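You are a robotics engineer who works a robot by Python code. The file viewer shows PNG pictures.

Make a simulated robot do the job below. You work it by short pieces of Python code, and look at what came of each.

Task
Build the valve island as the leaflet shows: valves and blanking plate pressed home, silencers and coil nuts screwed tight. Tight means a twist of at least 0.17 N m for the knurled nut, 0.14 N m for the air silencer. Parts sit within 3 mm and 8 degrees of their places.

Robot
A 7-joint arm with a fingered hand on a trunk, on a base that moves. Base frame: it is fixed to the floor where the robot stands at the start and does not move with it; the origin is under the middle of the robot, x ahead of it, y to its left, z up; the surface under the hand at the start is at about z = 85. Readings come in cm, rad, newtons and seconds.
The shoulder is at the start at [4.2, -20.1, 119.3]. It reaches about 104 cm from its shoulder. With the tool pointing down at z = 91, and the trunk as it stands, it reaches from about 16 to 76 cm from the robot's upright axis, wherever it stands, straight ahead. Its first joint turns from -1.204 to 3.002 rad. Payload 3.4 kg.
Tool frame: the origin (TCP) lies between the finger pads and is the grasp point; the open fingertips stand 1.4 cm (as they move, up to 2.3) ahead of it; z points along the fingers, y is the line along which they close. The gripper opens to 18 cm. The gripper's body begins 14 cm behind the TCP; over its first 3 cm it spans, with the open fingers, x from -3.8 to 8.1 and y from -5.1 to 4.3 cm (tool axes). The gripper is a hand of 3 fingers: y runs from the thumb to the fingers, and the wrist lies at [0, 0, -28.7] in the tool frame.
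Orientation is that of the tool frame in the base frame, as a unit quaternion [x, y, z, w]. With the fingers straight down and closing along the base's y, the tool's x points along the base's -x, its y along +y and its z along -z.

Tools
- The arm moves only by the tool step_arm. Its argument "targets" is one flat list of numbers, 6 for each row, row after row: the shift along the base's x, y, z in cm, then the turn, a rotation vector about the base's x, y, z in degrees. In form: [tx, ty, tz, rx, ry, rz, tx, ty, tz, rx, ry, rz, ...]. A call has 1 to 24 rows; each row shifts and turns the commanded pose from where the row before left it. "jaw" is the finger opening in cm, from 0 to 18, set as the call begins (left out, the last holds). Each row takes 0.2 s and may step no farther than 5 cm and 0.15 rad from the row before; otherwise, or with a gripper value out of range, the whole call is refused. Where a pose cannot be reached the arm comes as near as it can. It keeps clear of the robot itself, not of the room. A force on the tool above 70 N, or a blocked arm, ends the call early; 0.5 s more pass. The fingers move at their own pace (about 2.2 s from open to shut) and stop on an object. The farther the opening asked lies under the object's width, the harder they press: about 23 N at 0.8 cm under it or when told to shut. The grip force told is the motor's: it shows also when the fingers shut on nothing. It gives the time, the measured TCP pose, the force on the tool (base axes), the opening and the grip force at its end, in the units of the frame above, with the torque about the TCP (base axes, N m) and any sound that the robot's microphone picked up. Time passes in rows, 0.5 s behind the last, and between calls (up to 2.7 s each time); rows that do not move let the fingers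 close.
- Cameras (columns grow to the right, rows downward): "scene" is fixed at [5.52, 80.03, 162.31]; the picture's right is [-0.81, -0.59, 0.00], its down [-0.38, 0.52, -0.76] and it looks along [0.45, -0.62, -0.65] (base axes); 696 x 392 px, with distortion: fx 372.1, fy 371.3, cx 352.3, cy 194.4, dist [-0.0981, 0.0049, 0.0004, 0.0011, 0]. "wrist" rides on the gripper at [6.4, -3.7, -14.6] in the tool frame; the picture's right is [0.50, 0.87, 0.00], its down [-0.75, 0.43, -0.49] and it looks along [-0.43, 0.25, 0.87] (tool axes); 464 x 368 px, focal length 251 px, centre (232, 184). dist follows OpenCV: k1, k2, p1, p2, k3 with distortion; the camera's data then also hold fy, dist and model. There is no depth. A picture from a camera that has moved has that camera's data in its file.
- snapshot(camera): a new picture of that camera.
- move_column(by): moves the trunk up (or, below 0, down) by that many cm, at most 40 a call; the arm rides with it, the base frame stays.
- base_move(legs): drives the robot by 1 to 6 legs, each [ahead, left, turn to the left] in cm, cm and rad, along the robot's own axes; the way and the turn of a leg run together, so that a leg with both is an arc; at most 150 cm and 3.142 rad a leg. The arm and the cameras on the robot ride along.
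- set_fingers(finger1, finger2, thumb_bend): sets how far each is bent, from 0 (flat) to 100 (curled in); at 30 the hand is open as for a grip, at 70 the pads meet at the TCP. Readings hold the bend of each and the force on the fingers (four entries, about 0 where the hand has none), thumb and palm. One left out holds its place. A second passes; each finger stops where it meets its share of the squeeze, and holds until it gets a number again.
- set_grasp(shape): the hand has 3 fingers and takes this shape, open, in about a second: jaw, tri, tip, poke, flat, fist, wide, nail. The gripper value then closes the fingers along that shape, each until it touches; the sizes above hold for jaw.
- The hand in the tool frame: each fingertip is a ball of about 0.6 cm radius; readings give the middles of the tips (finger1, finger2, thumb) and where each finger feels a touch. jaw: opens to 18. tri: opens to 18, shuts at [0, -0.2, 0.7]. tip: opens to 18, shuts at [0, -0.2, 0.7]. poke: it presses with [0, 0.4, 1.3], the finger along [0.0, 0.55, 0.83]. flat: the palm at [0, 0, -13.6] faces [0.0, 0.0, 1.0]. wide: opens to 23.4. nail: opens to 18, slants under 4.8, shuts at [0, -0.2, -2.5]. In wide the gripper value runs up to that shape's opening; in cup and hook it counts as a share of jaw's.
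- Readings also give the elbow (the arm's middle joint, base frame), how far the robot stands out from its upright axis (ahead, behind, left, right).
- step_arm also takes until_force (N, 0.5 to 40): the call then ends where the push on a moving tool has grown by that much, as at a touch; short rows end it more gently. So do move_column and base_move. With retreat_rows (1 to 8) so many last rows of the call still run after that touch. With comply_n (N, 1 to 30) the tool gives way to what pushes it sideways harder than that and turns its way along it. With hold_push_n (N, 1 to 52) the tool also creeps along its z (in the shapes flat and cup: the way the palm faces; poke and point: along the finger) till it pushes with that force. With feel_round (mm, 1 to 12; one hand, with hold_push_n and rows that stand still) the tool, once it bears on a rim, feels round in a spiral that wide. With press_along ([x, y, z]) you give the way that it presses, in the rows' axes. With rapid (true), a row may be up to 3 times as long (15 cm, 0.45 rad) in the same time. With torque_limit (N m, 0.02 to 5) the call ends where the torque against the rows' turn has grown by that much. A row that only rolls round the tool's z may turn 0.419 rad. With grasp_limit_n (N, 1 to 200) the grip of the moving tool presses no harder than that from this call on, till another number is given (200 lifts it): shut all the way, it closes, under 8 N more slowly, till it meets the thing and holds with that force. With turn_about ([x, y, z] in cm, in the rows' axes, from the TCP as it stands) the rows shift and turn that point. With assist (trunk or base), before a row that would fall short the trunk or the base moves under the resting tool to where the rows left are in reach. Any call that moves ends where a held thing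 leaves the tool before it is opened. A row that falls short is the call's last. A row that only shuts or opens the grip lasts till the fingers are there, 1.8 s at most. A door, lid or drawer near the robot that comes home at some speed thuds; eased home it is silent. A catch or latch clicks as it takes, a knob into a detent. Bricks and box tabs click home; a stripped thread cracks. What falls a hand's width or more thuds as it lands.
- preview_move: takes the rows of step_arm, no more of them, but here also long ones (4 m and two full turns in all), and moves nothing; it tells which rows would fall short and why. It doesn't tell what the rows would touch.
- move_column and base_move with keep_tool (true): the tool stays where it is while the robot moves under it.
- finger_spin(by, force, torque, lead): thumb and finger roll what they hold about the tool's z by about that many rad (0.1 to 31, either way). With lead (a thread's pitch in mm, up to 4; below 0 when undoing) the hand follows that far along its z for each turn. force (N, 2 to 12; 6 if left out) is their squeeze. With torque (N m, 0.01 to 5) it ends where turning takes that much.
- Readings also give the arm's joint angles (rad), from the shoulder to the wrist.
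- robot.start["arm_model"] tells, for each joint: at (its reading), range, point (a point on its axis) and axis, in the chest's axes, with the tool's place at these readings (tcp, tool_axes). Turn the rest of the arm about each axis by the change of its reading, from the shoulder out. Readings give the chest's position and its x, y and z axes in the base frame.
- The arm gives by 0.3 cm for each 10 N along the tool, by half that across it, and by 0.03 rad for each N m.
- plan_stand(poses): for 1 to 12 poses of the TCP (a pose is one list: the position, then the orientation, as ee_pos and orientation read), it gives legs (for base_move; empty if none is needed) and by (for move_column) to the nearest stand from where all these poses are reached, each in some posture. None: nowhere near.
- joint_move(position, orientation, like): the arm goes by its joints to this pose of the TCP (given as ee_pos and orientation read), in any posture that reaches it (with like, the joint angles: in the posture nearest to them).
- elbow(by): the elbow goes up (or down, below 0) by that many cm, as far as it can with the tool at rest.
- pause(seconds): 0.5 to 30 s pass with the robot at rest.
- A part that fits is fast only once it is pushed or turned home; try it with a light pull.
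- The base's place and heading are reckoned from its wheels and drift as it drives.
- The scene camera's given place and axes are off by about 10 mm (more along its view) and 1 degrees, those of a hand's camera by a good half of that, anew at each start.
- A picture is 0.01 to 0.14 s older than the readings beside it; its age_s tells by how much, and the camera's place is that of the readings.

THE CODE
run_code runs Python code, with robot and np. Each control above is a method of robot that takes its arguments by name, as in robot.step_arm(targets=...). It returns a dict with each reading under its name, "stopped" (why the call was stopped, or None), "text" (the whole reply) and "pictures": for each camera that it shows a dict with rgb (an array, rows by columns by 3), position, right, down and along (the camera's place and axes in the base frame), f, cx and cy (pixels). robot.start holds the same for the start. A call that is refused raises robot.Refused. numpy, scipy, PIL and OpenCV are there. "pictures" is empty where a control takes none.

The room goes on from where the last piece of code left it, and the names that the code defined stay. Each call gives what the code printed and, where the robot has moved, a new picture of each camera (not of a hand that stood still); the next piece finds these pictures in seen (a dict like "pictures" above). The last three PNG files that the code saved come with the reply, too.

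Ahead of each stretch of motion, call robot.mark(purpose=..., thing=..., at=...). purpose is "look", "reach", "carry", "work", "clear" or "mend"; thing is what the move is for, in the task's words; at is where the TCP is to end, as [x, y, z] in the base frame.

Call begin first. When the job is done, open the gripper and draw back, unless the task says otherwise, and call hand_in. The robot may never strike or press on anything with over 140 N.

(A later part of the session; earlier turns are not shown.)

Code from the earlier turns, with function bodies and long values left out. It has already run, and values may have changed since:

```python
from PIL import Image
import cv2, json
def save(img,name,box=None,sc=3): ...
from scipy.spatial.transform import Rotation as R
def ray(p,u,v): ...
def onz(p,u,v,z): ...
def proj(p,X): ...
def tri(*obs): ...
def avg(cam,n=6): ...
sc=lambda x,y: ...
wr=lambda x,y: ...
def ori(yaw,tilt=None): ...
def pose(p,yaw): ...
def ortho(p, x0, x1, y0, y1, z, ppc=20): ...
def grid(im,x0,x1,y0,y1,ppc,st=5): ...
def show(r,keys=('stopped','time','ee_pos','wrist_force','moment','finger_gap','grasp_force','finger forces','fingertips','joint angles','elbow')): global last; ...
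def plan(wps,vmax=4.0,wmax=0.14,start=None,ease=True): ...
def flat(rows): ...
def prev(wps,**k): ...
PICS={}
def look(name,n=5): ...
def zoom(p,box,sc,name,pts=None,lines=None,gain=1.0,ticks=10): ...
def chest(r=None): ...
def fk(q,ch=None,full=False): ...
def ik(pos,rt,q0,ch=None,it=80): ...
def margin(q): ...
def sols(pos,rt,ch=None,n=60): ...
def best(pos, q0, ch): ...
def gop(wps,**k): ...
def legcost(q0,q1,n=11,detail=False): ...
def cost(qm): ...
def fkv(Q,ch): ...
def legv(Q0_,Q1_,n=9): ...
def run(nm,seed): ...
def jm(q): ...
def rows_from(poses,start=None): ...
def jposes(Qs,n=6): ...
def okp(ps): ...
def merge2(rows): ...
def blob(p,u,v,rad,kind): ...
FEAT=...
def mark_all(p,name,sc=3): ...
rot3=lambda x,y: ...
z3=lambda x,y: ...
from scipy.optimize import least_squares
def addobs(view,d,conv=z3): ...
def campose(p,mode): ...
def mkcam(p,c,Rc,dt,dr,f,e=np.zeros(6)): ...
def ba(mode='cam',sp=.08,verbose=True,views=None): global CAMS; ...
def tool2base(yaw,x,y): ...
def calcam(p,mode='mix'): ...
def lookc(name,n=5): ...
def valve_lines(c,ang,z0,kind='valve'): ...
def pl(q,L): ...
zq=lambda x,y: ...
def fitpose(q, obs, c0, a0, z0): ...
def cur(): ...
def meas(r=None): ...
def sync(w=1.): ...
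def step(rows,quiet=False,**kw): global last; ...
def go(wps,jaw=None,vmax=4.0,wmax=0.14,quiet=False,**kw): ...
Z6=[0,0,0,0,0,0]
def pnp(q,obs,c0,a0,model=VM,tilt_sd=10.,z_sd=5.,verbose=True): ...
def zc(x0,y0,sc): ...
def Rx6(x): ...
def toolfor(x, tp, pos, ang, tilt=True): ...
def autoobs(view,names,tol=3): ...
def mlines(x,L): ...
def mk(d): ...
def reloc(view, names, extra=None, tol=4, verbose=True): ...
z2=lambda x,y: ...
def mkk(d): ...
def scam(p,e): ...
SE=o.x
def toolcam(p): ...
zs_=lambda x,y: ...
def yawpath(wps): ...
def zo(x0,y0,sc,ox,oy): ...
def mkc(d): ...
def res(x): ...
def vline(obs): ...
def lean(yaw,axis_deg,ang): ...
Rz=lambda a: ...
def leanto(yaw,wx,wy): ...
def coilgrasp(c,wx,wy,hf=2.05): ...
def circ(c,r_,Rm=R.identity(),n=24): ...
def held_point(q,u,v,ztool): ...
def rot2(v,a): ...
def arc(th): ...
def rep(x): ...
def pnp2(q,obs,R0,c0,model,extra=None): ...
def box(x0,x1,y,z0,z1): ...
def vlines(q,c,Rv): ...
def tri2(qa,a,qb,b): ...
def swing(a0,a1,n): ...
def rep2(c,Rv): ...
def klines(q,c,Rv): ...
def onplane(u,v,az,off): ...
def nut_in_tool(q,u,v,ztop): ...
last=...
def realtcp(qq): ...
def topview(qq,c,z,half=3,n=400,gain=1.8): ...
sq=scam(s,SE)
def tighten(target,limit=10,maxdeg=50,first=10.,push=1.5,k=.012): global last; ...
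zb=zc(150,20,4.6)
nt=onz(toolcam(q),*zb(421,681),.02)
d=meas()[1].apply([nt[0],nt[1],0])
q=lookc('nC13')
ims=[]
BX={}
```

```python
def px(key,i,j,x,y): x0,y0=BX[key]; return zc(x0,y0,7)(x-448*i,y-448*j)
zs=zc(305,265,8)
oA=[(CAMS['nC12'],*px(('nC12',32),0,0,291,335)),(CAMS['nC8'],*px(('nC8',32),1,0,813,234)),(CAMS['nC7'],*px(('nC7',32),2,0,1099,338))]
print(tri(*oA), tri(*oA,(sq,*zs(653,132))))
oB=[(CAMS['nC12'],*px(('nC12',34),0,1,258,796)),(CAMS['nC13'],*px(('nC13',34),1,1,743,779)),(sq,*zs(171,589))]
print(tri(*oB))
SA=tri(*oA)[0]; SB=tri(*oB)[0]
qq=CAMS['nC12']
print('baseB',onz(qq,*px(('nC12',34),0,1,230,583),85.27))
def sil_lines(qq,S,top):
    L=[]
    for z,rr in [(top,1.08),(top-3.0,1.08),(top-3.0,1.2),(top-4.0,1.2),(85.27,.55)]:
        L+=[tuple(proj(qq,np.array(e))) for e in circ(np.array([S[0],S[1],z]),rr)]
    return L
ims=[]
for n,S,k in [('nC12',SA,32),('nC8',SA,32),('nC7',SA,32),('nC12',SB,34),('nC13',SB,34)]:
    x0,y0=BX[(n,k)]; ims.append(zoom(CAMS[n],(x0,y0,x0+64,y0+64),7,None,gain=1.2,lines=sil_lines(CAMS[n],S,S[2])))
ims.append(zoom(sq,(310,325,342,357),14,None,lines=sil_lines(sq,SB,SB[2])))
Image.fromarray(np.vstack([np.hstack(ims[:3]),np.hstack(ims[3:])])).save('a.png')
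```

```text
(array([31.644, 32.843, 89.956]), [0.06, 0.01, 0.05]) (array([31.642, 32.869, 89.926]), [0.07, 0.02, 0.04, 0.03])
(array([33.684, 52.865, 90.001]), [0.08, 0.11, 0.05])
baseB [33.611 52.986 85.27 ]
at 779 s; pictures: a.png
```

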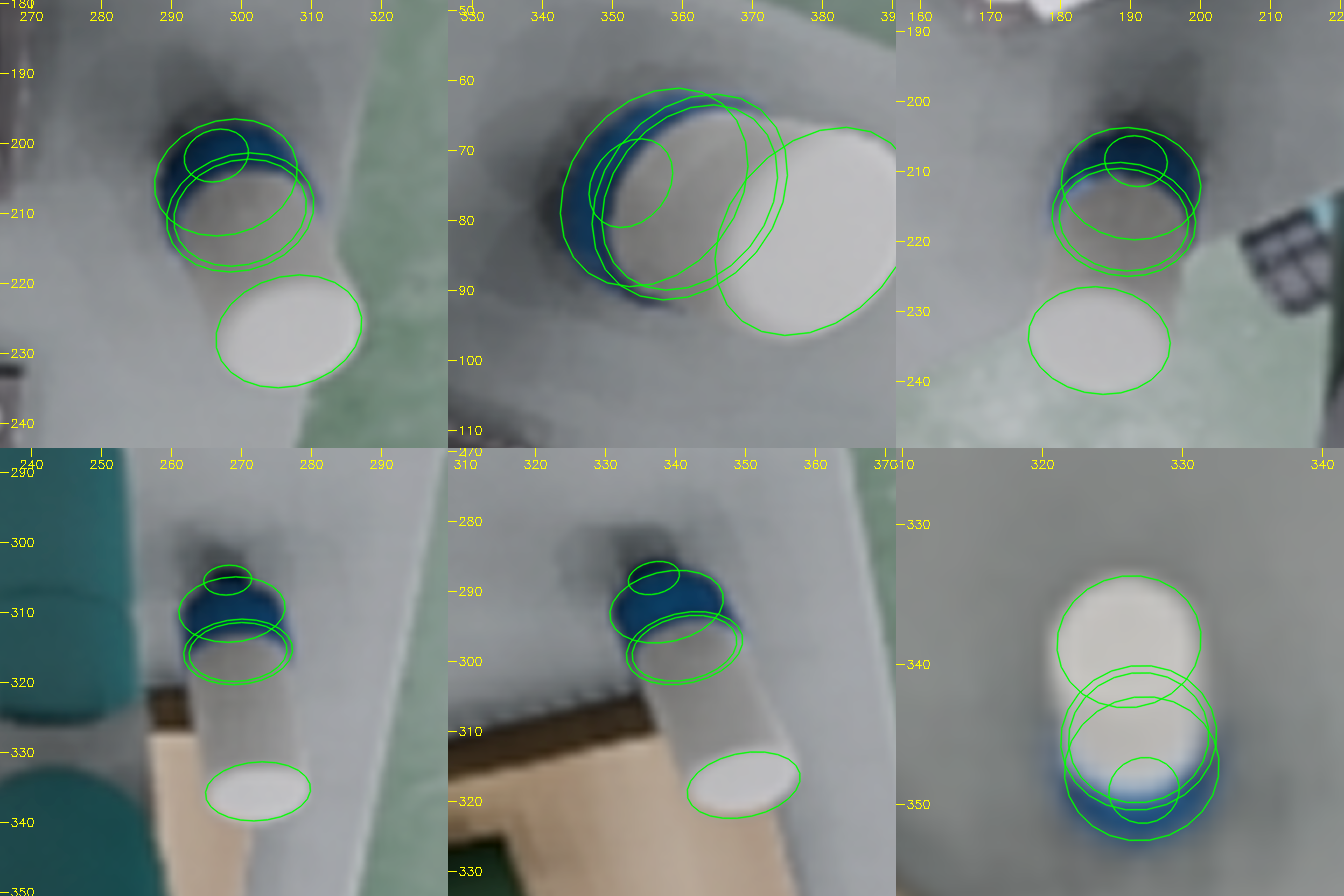

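```python
q=CAMS['nC13']; s=avg('scene',10); sq=scam(s,SE)
zoom(q,(130,110,420,260),4,'a.png',gain=1.2)
zoom(sq,(355,180,415,245),14,'b.png',gain=1.1)
print(meas(),last['fingertips'])
```

```text
(array([38.87, 23.1 , 96.25]), Rotation.from_matrix(array([[-0.782, -0.623, -0.001],
                            [-0.623,  0.782, -0.004],
                            [ 0.003, -0.003, -1.   ]]))) [[1.41, 0.69, 0.68], [-1.21, 0.95, 0.68], [-0.04, -1.63, 0.53]]
at 779 s; pictures: a.png, b.png
```

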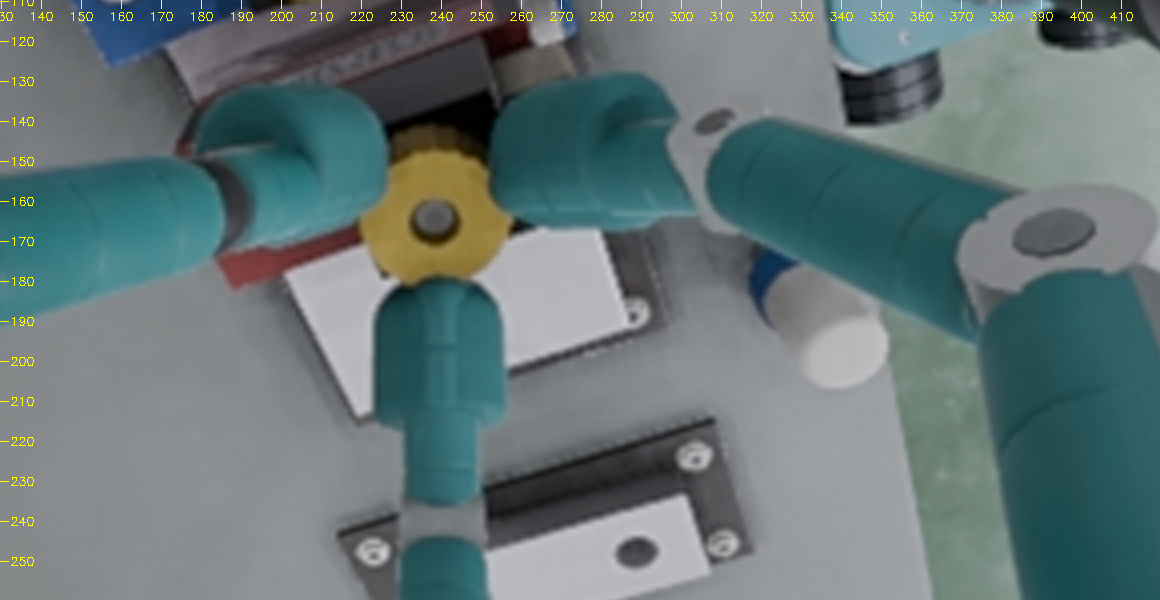

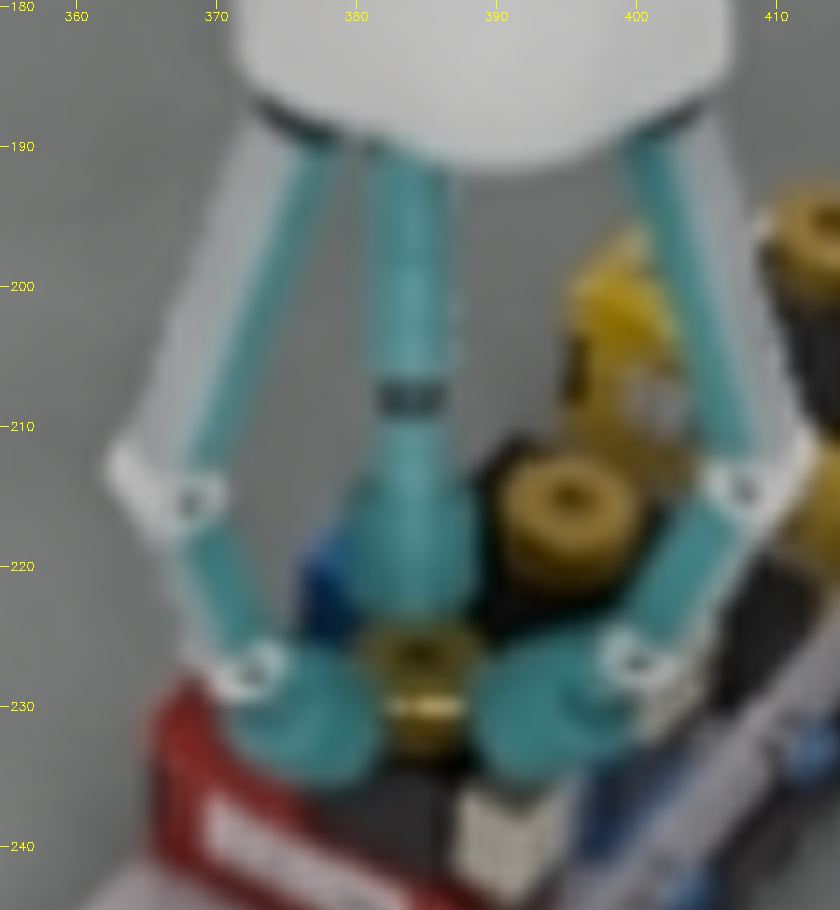

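```python
tq=toolcam(q); za=zc(130,110,4); zs=zc(355,180,14); tp=(realtcp(q),meas()[1])
def fpt(az,r_,z,w): a=np.radians(az); return np.array([r_*np.cos(a)+w*np.sin(a),r_*np.sin(a)-w*np.cos(a),z])
for nm,wp,s1,s2 in [('distal',(714,122),(637,663),(250,672)),('knuckle',(1054,232),(745,492),(190,500))]:
    def res(x):
        a=proj(tq,fpt(30,x[0],x[1],x[2])[None])[0]-za(*wp)
        b=proj(sq,(tp[1].apply(fpt(30,x[0],x[1],-x[2]))+tp[0])[None])[0]-zs(*s1)
        c=proj(sq,(tp[1].apply(fpt(150,x[0],x[1],x[2]))+tp[0])[None])[0]-zs(*s2)
        return np.r_[a,b*2,c*2]
    o=least_squares(res,[4,-3,.6]); print(nm,o.x.round(2),o.fun.round(1))
for nm,uv_ in [('nC12 open',(323,135.5))]:
    print(nm,onplane(*uv_,30,.55))
print('grip',onplane(*za(714,122),30,.55), 'r2.2',onplane(316,137,30,.55))
```

```text
distal [ 4.27 -2.36  0.62] [-0.2  0.   1.  -0.1  0.5  0.1]
knuckle [ 5.78 -7.32  0.78] [-0.1 -0.   0.7 -0.5  0.4  0.4]
nC12 open (np.float64(4.99), np.float64(-2.52))
grip (np.float64(4.29), np.float64(-2.22)) r2.2 (np.float64(4.69), np.float64(-2.31))
at 779 s; pictures: none, as the robot has not moved
```

```python
robot.mark(purpose="clear", thing="knurled nut", at=[38.9,23.0,98.5])
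r=step([[0,0,.03,0,0,0],[0,0,.1,0,0,0],[0,0,.3,0,0,0]],jaw=4.4,grasp_limit_n=5); sync(1.)
print(r.get('heard'))
qa=lookc('tc4'); zoom(qa,(150,20,330,220),4.6,'a.png',gain=1.4,lines=vlines(qa,np.array([40.15,22.99,88.95]),R.from_euler('z',180,degrees=True)))
robot.mark(purpose="reach", thing="air silencer", at=[31.64,32.85,90.05])
r=gop([([38.7,23.3,98.6],42),([34,30,98],65),([31.64,32.85,94.5],78),([31.64,32.85,92.3],78)],vmax=2.5,wmax=.12)
q=lookc('sA1'); zoom(q,(190,100,290,200),8,'b.png',gain=1.0,lines=sil_lines(q,SA,89.95))
```

```text
{'stopped': None, 'time': 781.1, 'ee_pos': [39.0, 22.88, 96.74], 'wrist_force': [0.9, -0.3, 0.0], 'moment': [0.03, 0.03, -0.03], 'finger_gap': 4.36, 'grasp_force': 0.0, 'finger forces': [0.0, 0.1, 0.0, 0.0, 0.0, 0.1], 'fingertips': [[2.43, 1.5, 0.71], [-2.38, 1.47, 0.66], [-0.01, -2.85, 0.67]], 'joint angles': [1.883, 0.929, -1.754, 2.157, -1.435, 1.513, 2.119], 'elbow': [29.61, -10.87, 127.75]} yaw/tilt [38.17  0.11 -0.04]
   joints allow a turn about the tool's z of : [0.873, -5.061]
   est [38.898 22.977 96.69 ] dev [ 0.127 -0.121  0.062]
None
{'stopped': None, 'time': 783.3, 'ee_pos': [31.47, 32.97, 92.19], 'wrist_force': [0.1, 0.1, 0.0], 'moment': [0.0, -0.02, -0.02], 'finger_gap': 4.36, 'grasp_force': 0.0, 'finger forces': [0.0, 0.0, 0.1, 0.1, 0.1, 0.0], 'fingertips': [[2.43, 1.5, 0.71], [-2.52, 1.39, 0.64], [-0.01, -2.85, 0.67]], 'joint angles': [1.787, 0.618, -1.726, 2.283, -1.517, 1.438, 1.868], 'elbow': [37.39, -1.78, 125.49]} yaw/tilt [77.82  0.05  0.25]
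   joints allow a turn about the tool's z of : [1.047, -4.712]
   est [31.606 32.874 92.278] dev [-0.17  0.12 -0.11]
at 783 s; pictures: scene, wrist, a.png, b.png
```

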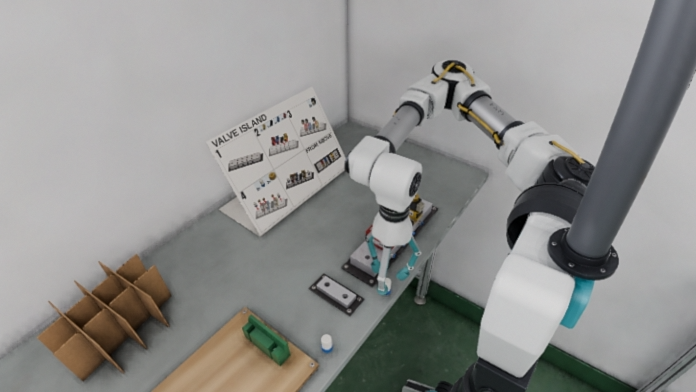

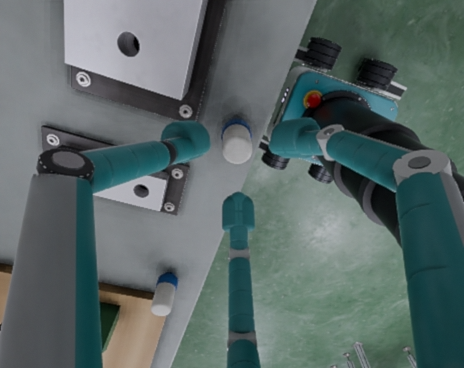

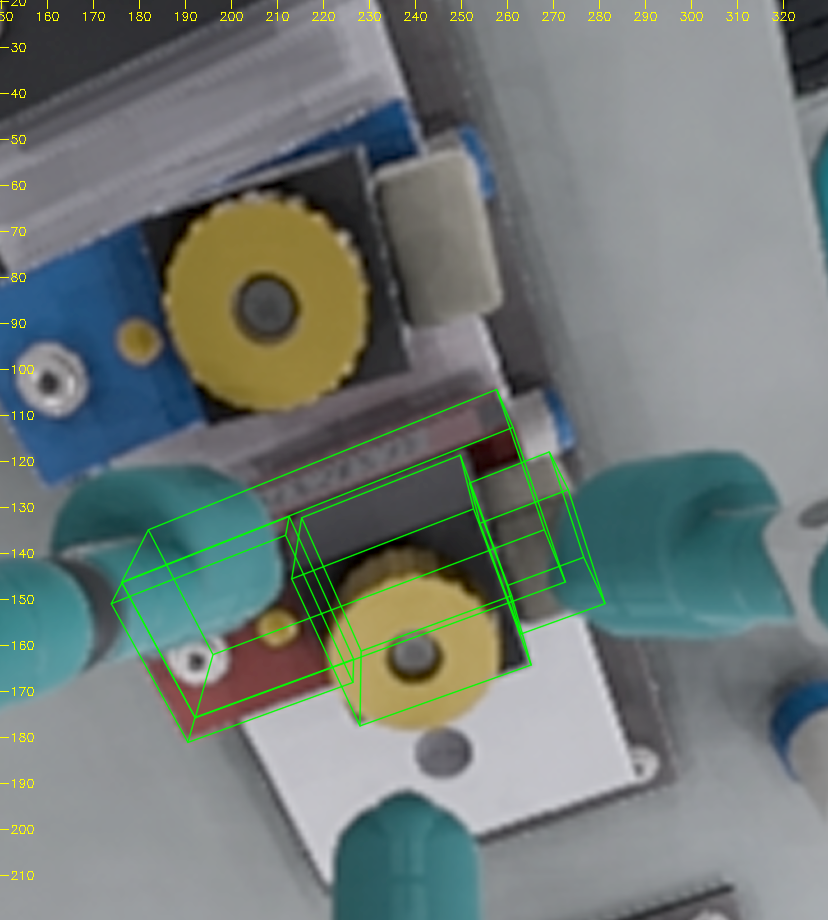

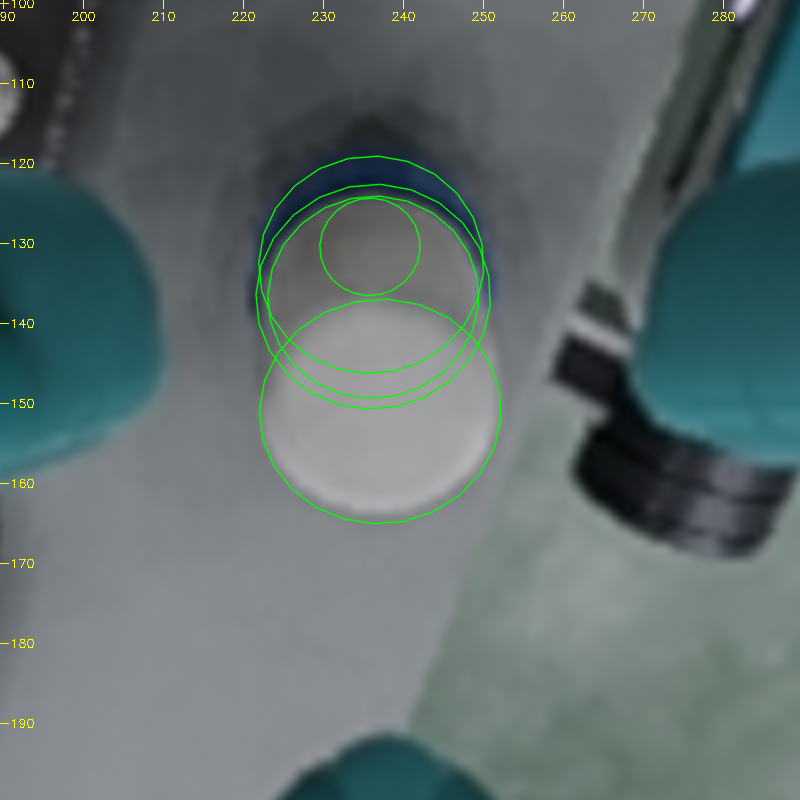

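```python
q=reloc('sA1',['holeL','m_s1','sm_h2']); zb=zc(190,100,8)
nt,X=nut_in_tool(q,*zb(381,408),89.95); print(nt,X,realtcp(q)); d=meas()[1].apply([nt[0],nt[1],0]); print(d)
dz=-(nt[2]-0.08)
r=step([[d[0]*.6,d[1]*.6,dz*.3,0,0,0],[d[0]*.4,d[1]*.4,dz*.45,0,0,0],[0,0,dz*.25,0,0,0]],jaw=3.8)
q=lookc('sA2'); q=reloc('sA2',['holeL','m_s1','sm_h2']); print(realtcp(q)); zoom(q,(190,110,290,210),8,'b.png',gain=1.0,lines=[tuple(proj(toolcam(q),np.array(e))) for e in circ(np.array([0,0,.08]),1.05)])
```

```text
reloc [-0.014  0.122 -0.042] [ 0.041 -0.001 -0.045] {'holeL': [0.2, 0.1], 'm_s1': [-0.0, -0.0], 'sm_h2': [-0.2, -0.0]}
[ 0.181 -0.167  2.203] [31.651 32.903 89.95 ] [31.527 33.102 92.154]
[ 0.125 -0.212 -0.001]
{'stopped': None, 'time': 784.3, 'ee_pos': [31.48, 32.67, 90.12], 'wrist_force': [-0.6, -0.3, -0.3], 'moment': [-0.02, 0.01, -0.02], 'finger_gap': 3.79, 'grasp_force': 0.1, 'finger forces': [0.1, 0.0, 0.1, 0.0, 0.0, 0.0], 'fingertips': [[2.1, 1.14, 0.7], [-2.09, 1.34, 0.68], [0.06, -2.47, 0.75]], 'joint angles': [1.778, 0.62, -1.742, 2.29, -1.545, 1.426, 1.876], 'elbow': [37.71, -1.46, 123.99]} yaw/tilt [77.82  0.05  0.25]
   joints allow a turn about the tool's z of : [1.047, -4.712]
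   est [31.681 32.663 90.148] dev [-0.251  0.008 -0.035]
reloc [-0.053  0.089  0.041] [ 0.036  0.036 -0.087] {'holeL': [0.0, -0.2], 'm_s1': [0.2, 1.9], 'sm_h2': [-0.2, -0.4]}
[31.569 32.88  90.141]
at 784 s; pictures: scene, wrist, b.png
```

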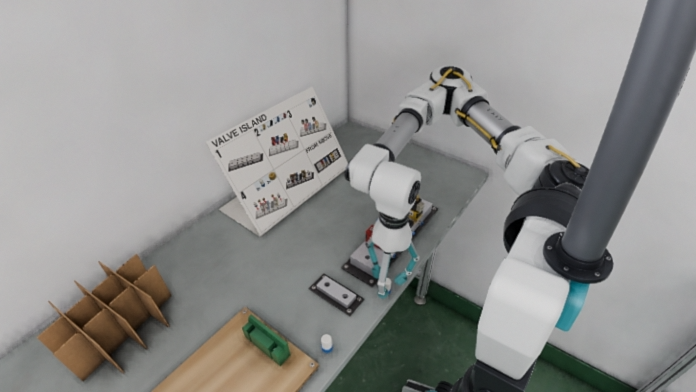

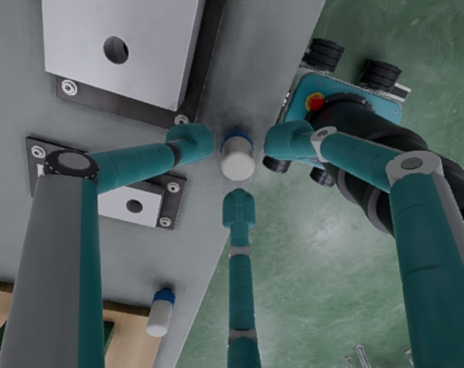

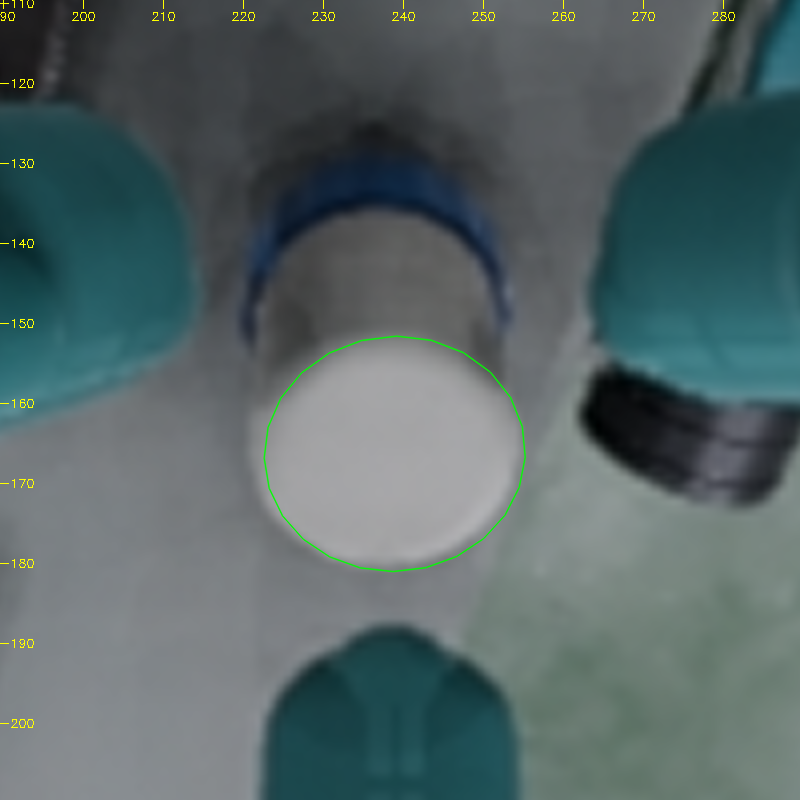

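```python
r=step([[0.075,0.025,-0.08,0,0,0]]+[Z6]*4,jaw=0,grasp_limit_n=7)
if r['grasp_force']<5: r=step([Z6]*2)
q=lookc('sA3'); q=reloc('sA3',['holeL','sm_h2']); print(realtcp(q)); zoom(q,(190,110,290,210),8,'b.png',gain=1.2,lines=[tuple(proj(toolcam(q),np.array(e))) for zz,rr in [(.08,1.05),(2.85,1.05),(3.9,1.2)] for e in circ(np.array([0,0,zz]),rr)])
```

```text
{'stopped': None, 'time': 785.8, 'ee_pos': [31.75, 32.7, 90.11], 'wrist_force': [-0.4, -0.5, -0.1], 'moment': [-0.01, -0.01, -0.01], 'finger_gap': 1.86, 'grasp_force': 7.2, 'finger forces': [6.2, 6.0, 0.1, 0.0, 6.1, 0.1], 'fingertips': [[1.19, 0.69, 0.75], [-1.51, 0.9, 0.69], [-0.03, -1.25, 0.65]], 'joint angles': [1.777, 0.623, -1.744, 2.286, -1.546, 1.426, 1.871], 'elbow': [37.71, -1.94, 123.72]} yaw/tilt [77.82  0.05  0.25]
   mean force : [-0.12, 0.12, 0.11]
   touch : [[0.87, 0.57, 0.71], [-1.14, 0.71, 0.75], [-0.03, -0.87, 0.69]]
   joints allow a turn about the tool's z of : [1.047, -4.712]
   est [31.754 32.691 90.076] dev [-0.006  0.012  0.042]
reloc [-0.07   0.115 -0.017] [0.018 0.019 0.023] {'holeL': [-0.0, 0.1], 'sm_h2': [0.0, -0.0]}
[31.719 32.85  90.037]
at 786 s; pictures: scene, wrist, b.png
```

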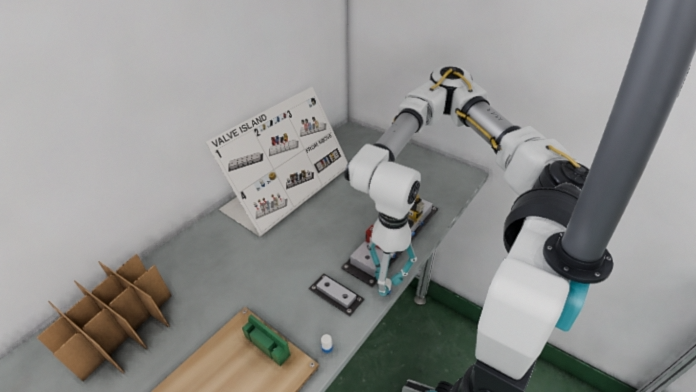

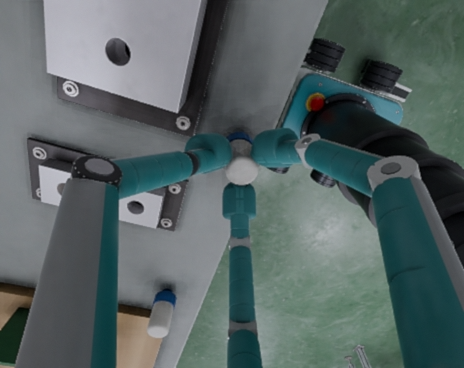

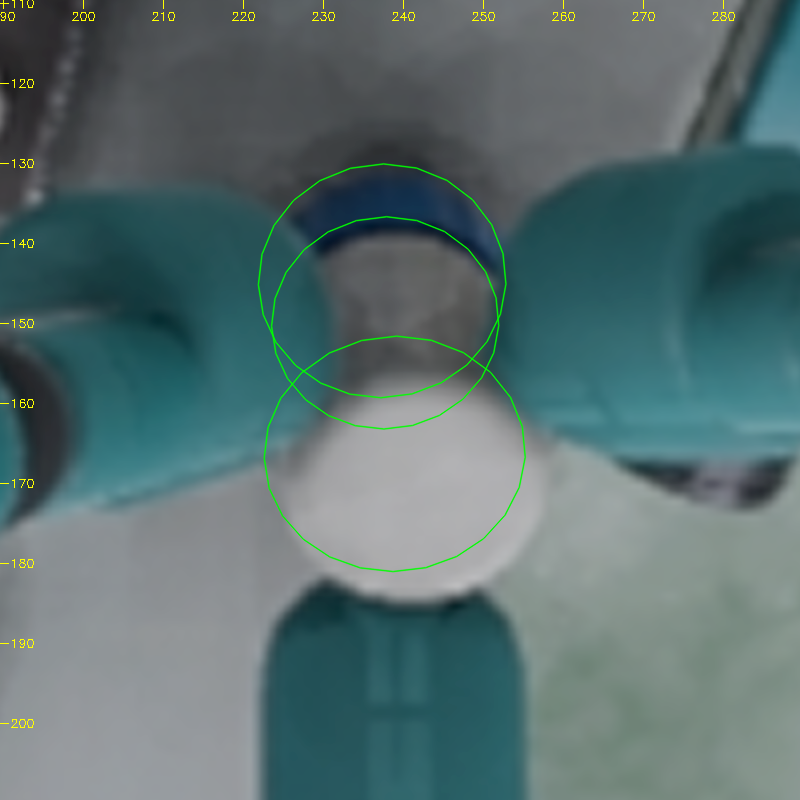

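```python
robot.mark(purpose="carry", thing="air silencer", at=[40.14,28.7,93.2])
r=gop([([31.9,32.6,93.2],78),([35.5,31,95.0],77),([40.3,28.45,94.5],76)],vmax=2.0)
q=lookc('sA4'); q=reloc('sA4',['R_btn','B_btn','sm_h1','m_s2']); print(realtcp(q)); zoom(q,(200,100,290,200),9,'b.png',gain=1.3,pts=proj(q,np.array([FEAT['holeL'][0]])))
s=avg('scene',10); sq=scam(s,SE); zoom(sq,(345,215,395,275),15,'a.png',pts=proj(sq,np.array([FEAT['holeL'][0]])))
```

```text
{'stopped': None, 'time': 787.9, 'ee_pos': [40.19, 28.39, 94.53], 'wrist_force': [0.2, -0.1, 0.8], 'moment': [0.01, -0.01, 0.02], 'finger_gap': 1.78, 'grasp_force': 6.7, 'finger forces': [6.1, 6.6, 0.0, 0.0, 5.7, 0.1], 'fingertips': [[1.18, 0.87, 0.7], [-1.51, 0.9, 0.69], [-0.03, -1.25, 0.65]], 'joint angles': [1.82, 0.766, -1.682, 2.096, -1.456, 1.522, 1.564], 'elbow': [34.26, -6.0, 124.94]} yaw/tilt [76.35 -0.16 -0.02]
   touch : [[0.89, 0.6, 0.71], [-1.08, 0.67, 0.75], [-0.12, -0.81, 0.71]]
   joints allow a turn about the tool's z of : [1.396, -4.538]
   est [40.278 28.438 94.506] dev [-0.11 -0.06  0.03]
miss sA4 B_btn [235.534 -50.467] (np.float64(249.7681654376408), np.float64(-50.46741638209605))
miss sA4 m_s2 [182.899 150.275] (np.float64(186.4691056596252), np.float64(154.31865511668255))
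reloc [0.032 0.001 0.035] [ 0.015 -0.02  -0.035] {'R_btn': [0.0, -0.0], 'sm_h1': [-0.1, 0.0]}
[40.278 28.527 94.448]
at 788 s; pictures: scene, wrist, b.png, a.png
```

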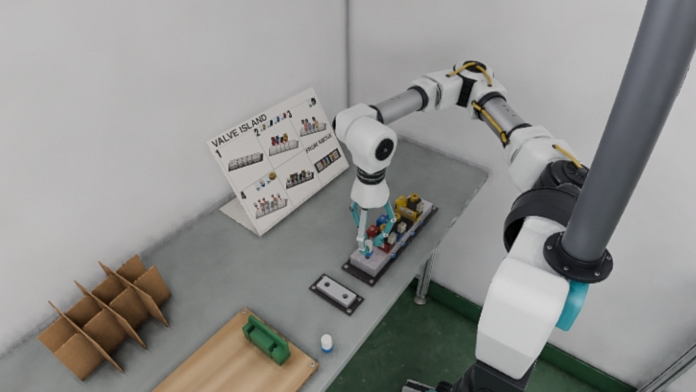

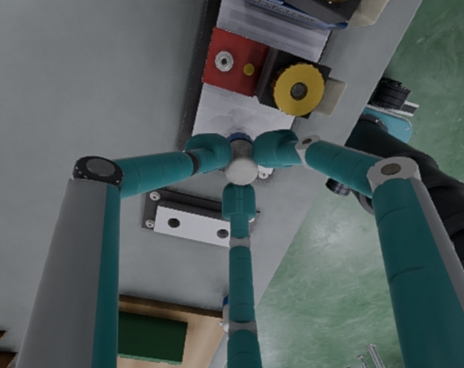

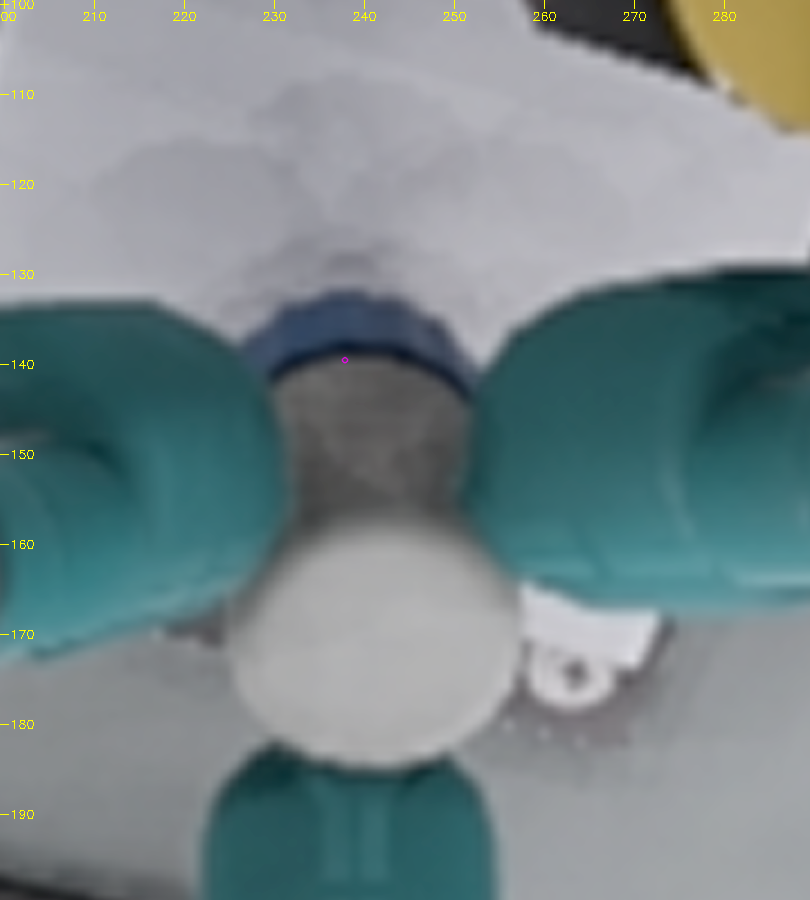

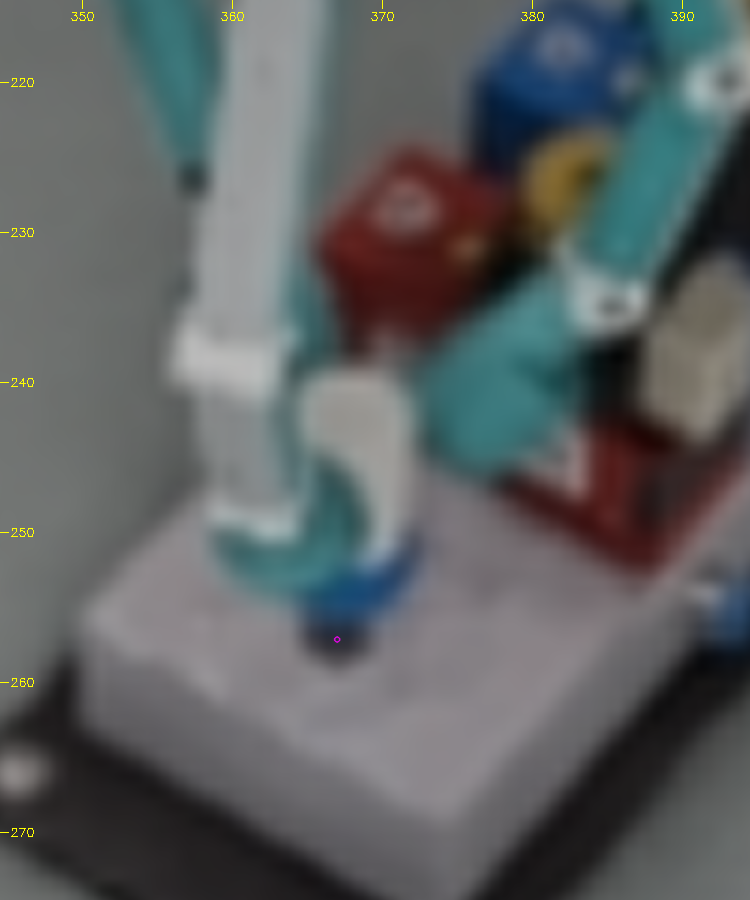

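```python
r=step([[0.055,-0.045,-.25,0.2,0.8,0],[0.05,-0.04,-.3,0.2,0.8,0]]+[[0,0,-.12,0,0,0]]*10,until_force=3)
q=lookc('sA5'); q=reloc('sA5',['R_btn','sm_h1']); print(realtcp(q)); zoom(q,(200,100,290,200),9,'b.png',gain=1.3,pts=proj(q,np.array([FEAT['holeL'][0]])))
s=avg('scene',10); sq=scam(s,SE); zoom(sq,(345,215,395,275),15,'a.png',pts=proj(sq,np.array([FEAT['holeL'][0]])))
```

```text
{'stopped': "stopped in row 11: the force on the tool changed by as much as was asked; the commanded pose now lies on the row's line, as far along as the tool got", 'time': 790.6, 'ee_pos': [40.33, 28.4, 93.24], 'wrist_force': [-0.4, 0.1, 0.3], 'moment': [0.01, 0.04, 0.0], 'finger_gap': 1.92, 'grasp_force': 7.1, 'finger forces': [7.0, 7.4, 0.0, 0.0, 4.9, 0.0], 'fingertips': [[1.2, 0.74, 0.73], [-1.45, 0.86, 0.55], [-0.01, -1.23, 0.62]], 'joint angles': [1.789, 0.773, -1.689, 2.077, -1.464, 1.504, 1.539], 'elbow': [34.56, -6.41, 123.85]} yaw/tilt [76.03  1.07  0.62]
   touch : [[0.9, 0.62, 0.69], [-1.11, 0.76, 0.65], [-0.1, -0.78, 0.63]]
   joints allow a turn about the tool's z of : [1.396, -4.538]
   stopped in row 11 : the force on the tool changed by as much as was asked; the commanded pose now lies on the row's line, as far along as the tool got
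   est [40.33 28.4  93.24] dev [-0.053  0.047  0.484]
reloc [ 0.029  0.064 -0.011] [ 0.005 -0.019 -0.041] {'R_btn': [0.0, 0.0], 'sm_h1': [-0.1, -0.1]}
[40.417 28.493 93.113]
at 791 s; pictures: scene, wrist, b.png, a.png
```

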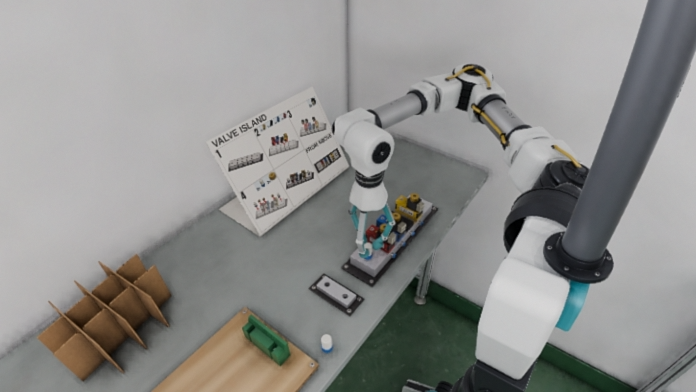

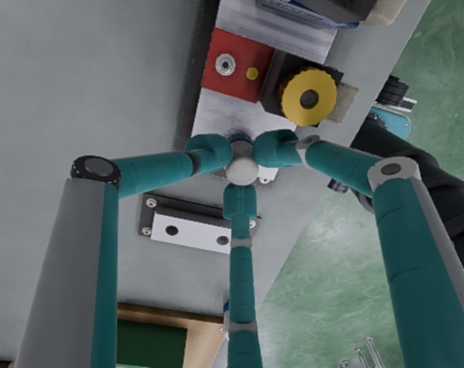

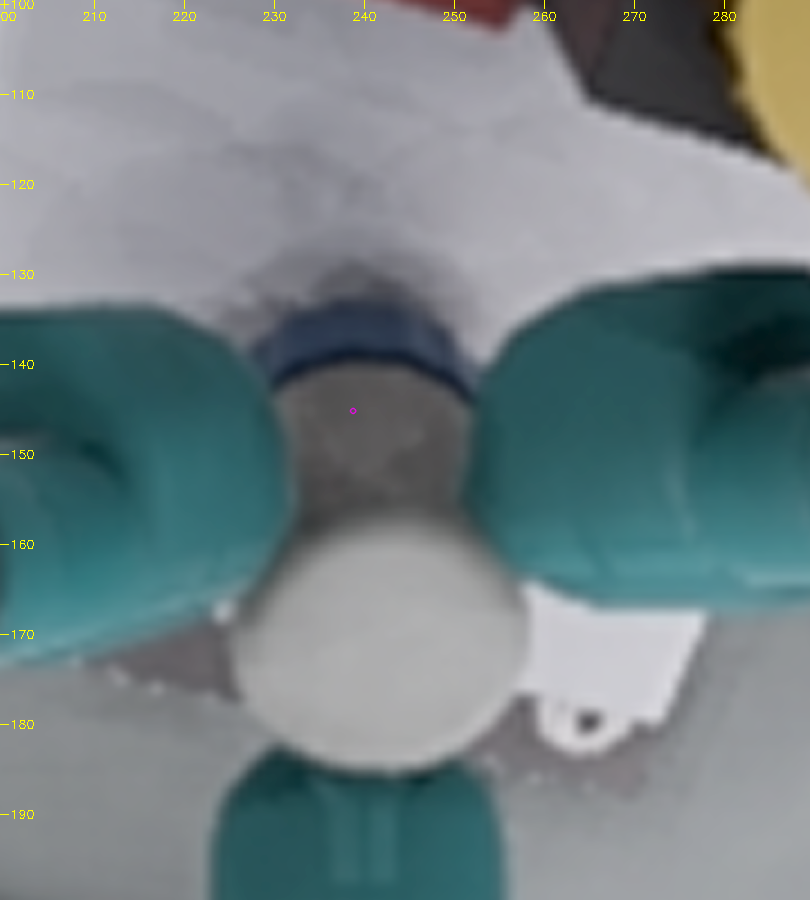

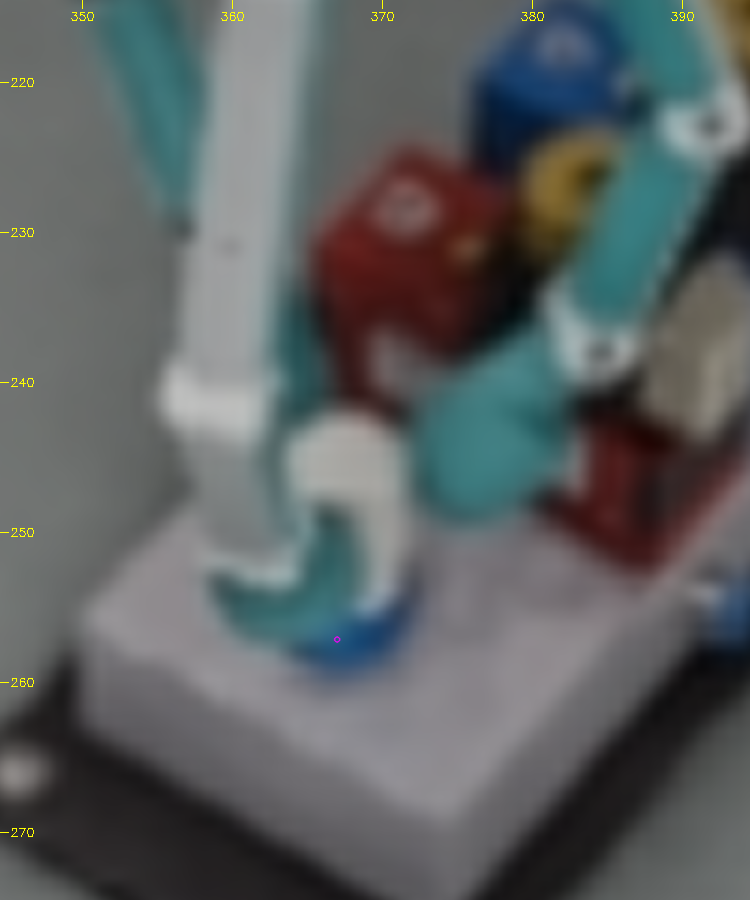

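```python
robot.mark(purpose="work", thing="air silencer", at=[40.14,28.7,92.6])
r=step([[0,0,-.05,0,0,-3]]+[[0,0,-.006,0,0,-7.3]]*8+[Z6]*2,turn_about=[-0.27,0.22,0],torque_limit=0.08,until_force=5); sync(1.)
if not r['stopped']:
    r=step([Z6],jaw=2.9,grasp_limit_n=8,quiet=True)
    off=realtcp(CAMS['sA5'])-PICS['sA5']['tcp'][0]
    r=gop([(np.array([40.14,28.70,93.1])-off*[1,1,0],ori(79))],wmax=.14)
q=lookc('sA6'); q=reloc('sA6',['R_btn','sm_h1']); print(realtcp(q)); zoom(q,(200,100,290,200),9,'b.png',gain=1.3,lines=[tuple(proj(q,np.array(e))) for zz,rr in [(93.0,1.05),(90.2,1.05),(89.15,1.2)] for e in circ(np.array([40.14,28.7,zz]),rr)],pts=proj(toolcam(q),np.array([[0,0,.1]])))
```

```text
{'stopped': "stopped in row 8: the force on the tool changed by as much as was asked; the commanded pose now lies on the row's line, as far along as the tool got", 'time': 792.7, 'ee_pos': [40.21, 28.13, 93.24], 'wrist_force': [-1.4, -0.5, 2.3], 'moment': [0.02, 0.07, -0.04], 'finger_gap': 1.73, 'grasp_force': 7.4, 'finger forces': [6.0, 6.9, 0.0, 0.0, 4.8, 0.0], 'fingertips': [[1.18, 0.86, 0.67], [-1.49, 0.84, 0.73], [-0.02, -1.24, 0.77]], 'joint angles': [1.838, 0.791, -1.712, 2.101, -1.443, 1.484, 2.199], 'elbow': [34.0, -7.33, 124.33]} yaw/tilt [38.53  0.6   1.37]
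   touch : [[0.83, 0.72, 0.77], [-1.13, 0.73, 0.66], [-0.07, -0.77, 0.64]]
   joints allow a turn about the tool's z of : [0.873, -5.061]
   stopped in row 8 : the force on the tool changed by as much as was asked; the commanded pose now lies on the row's line, as far along as the tool got
   est [40.21 28.13 93.24] dev [-0.12  -0.27   0.098]
miss sA6 sm_h1 [240.652 249.9  ] (np.float64(243.46805310460593), np.float64(243.9846495651975))
reloc [-0.03   0.119  0.004] [0.025 0.007 0.009] {'R_btn': [0.0, 0.0]}
[40.186 28.332 93.202]
at 793 s; pictures: scene, wrist, b.png
```

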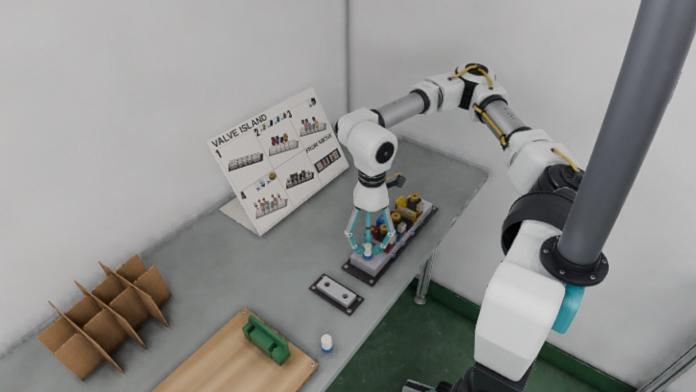

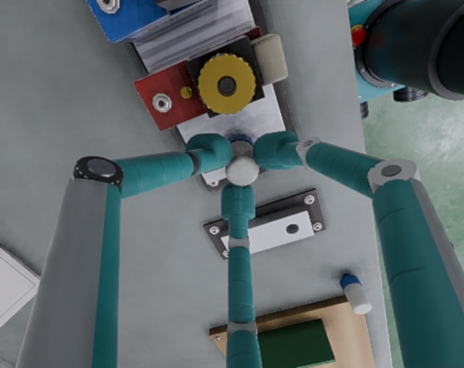

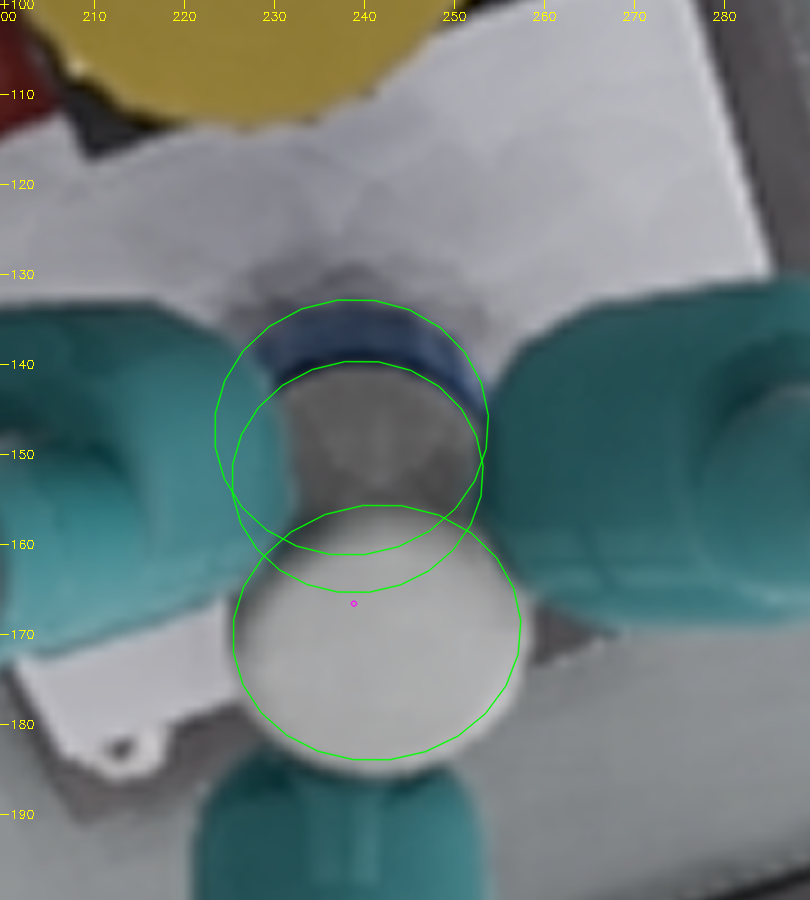

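```python
r=step([Z6],jaw=2.9,grasp_limit_n=8,quiet=True); sync(1.)
d=np.array([40.14,28.72,93.12])-realtcp(q)
r=gop([(cur()[0]+d,ori(79))],wmax=.14)
q=lookc('sA7'); q=reloc('sA7',['R_btn','sm_h1']); print(realtcp(q)); zoom(q,(200,100,290,200),9,'b.png',gain=1.3,lines=[tuple(proj(q,np.array(e))) for zz,rr in [(93.0,1.05),(90.2,1.05),(89.15,1.2)] for e in circ(np.array([40.14,28.7,zz]),rr)],pts=proj(toolcam(q),np.array([[0,0,.1]])))
```

```text
{'stopped': None, 'time': 795.9, 'ee_pos': [40.15, 28.6, 93.05], 'wrist_force': [-0.3, -0.5, -0.1], 'moment': [-0.01, -0.02, -0.01], 'finger_gap': 2.93, 'grasp_force': 0.1, 'finger forces': [0.1, 0.0, 0.0, 0.0, 0.0, 0.0], 'fingertips': [[1.77, 1.1, 0.83], [-1.83, 0.98, 0.73], [-0.04, -2.07, 0.74]], 'joint angles': [1.777, 0.764, -1.677, 2.098, -1.494, 1.513, 1.522], 'elbow': [34.34, -6.31, 123.88]} yaw/tilt [79.13 -0.02  0.16]
   joints allow a turn about the tool's z of : [1.396, -4.538]
   est [40.217 28.718 93.128] dev [-0.084 -0.148 -0.098]
reloc [-0.02   0.018 -0.066] [-0.024 -0.001 -0.021] {'R_btn': [0.0, 0.0], 'sm_h1': [-0.0, -0.1]}
[40.193 28.706 92.936]
at 796 s; pictures: scene, wrist, b.png
```

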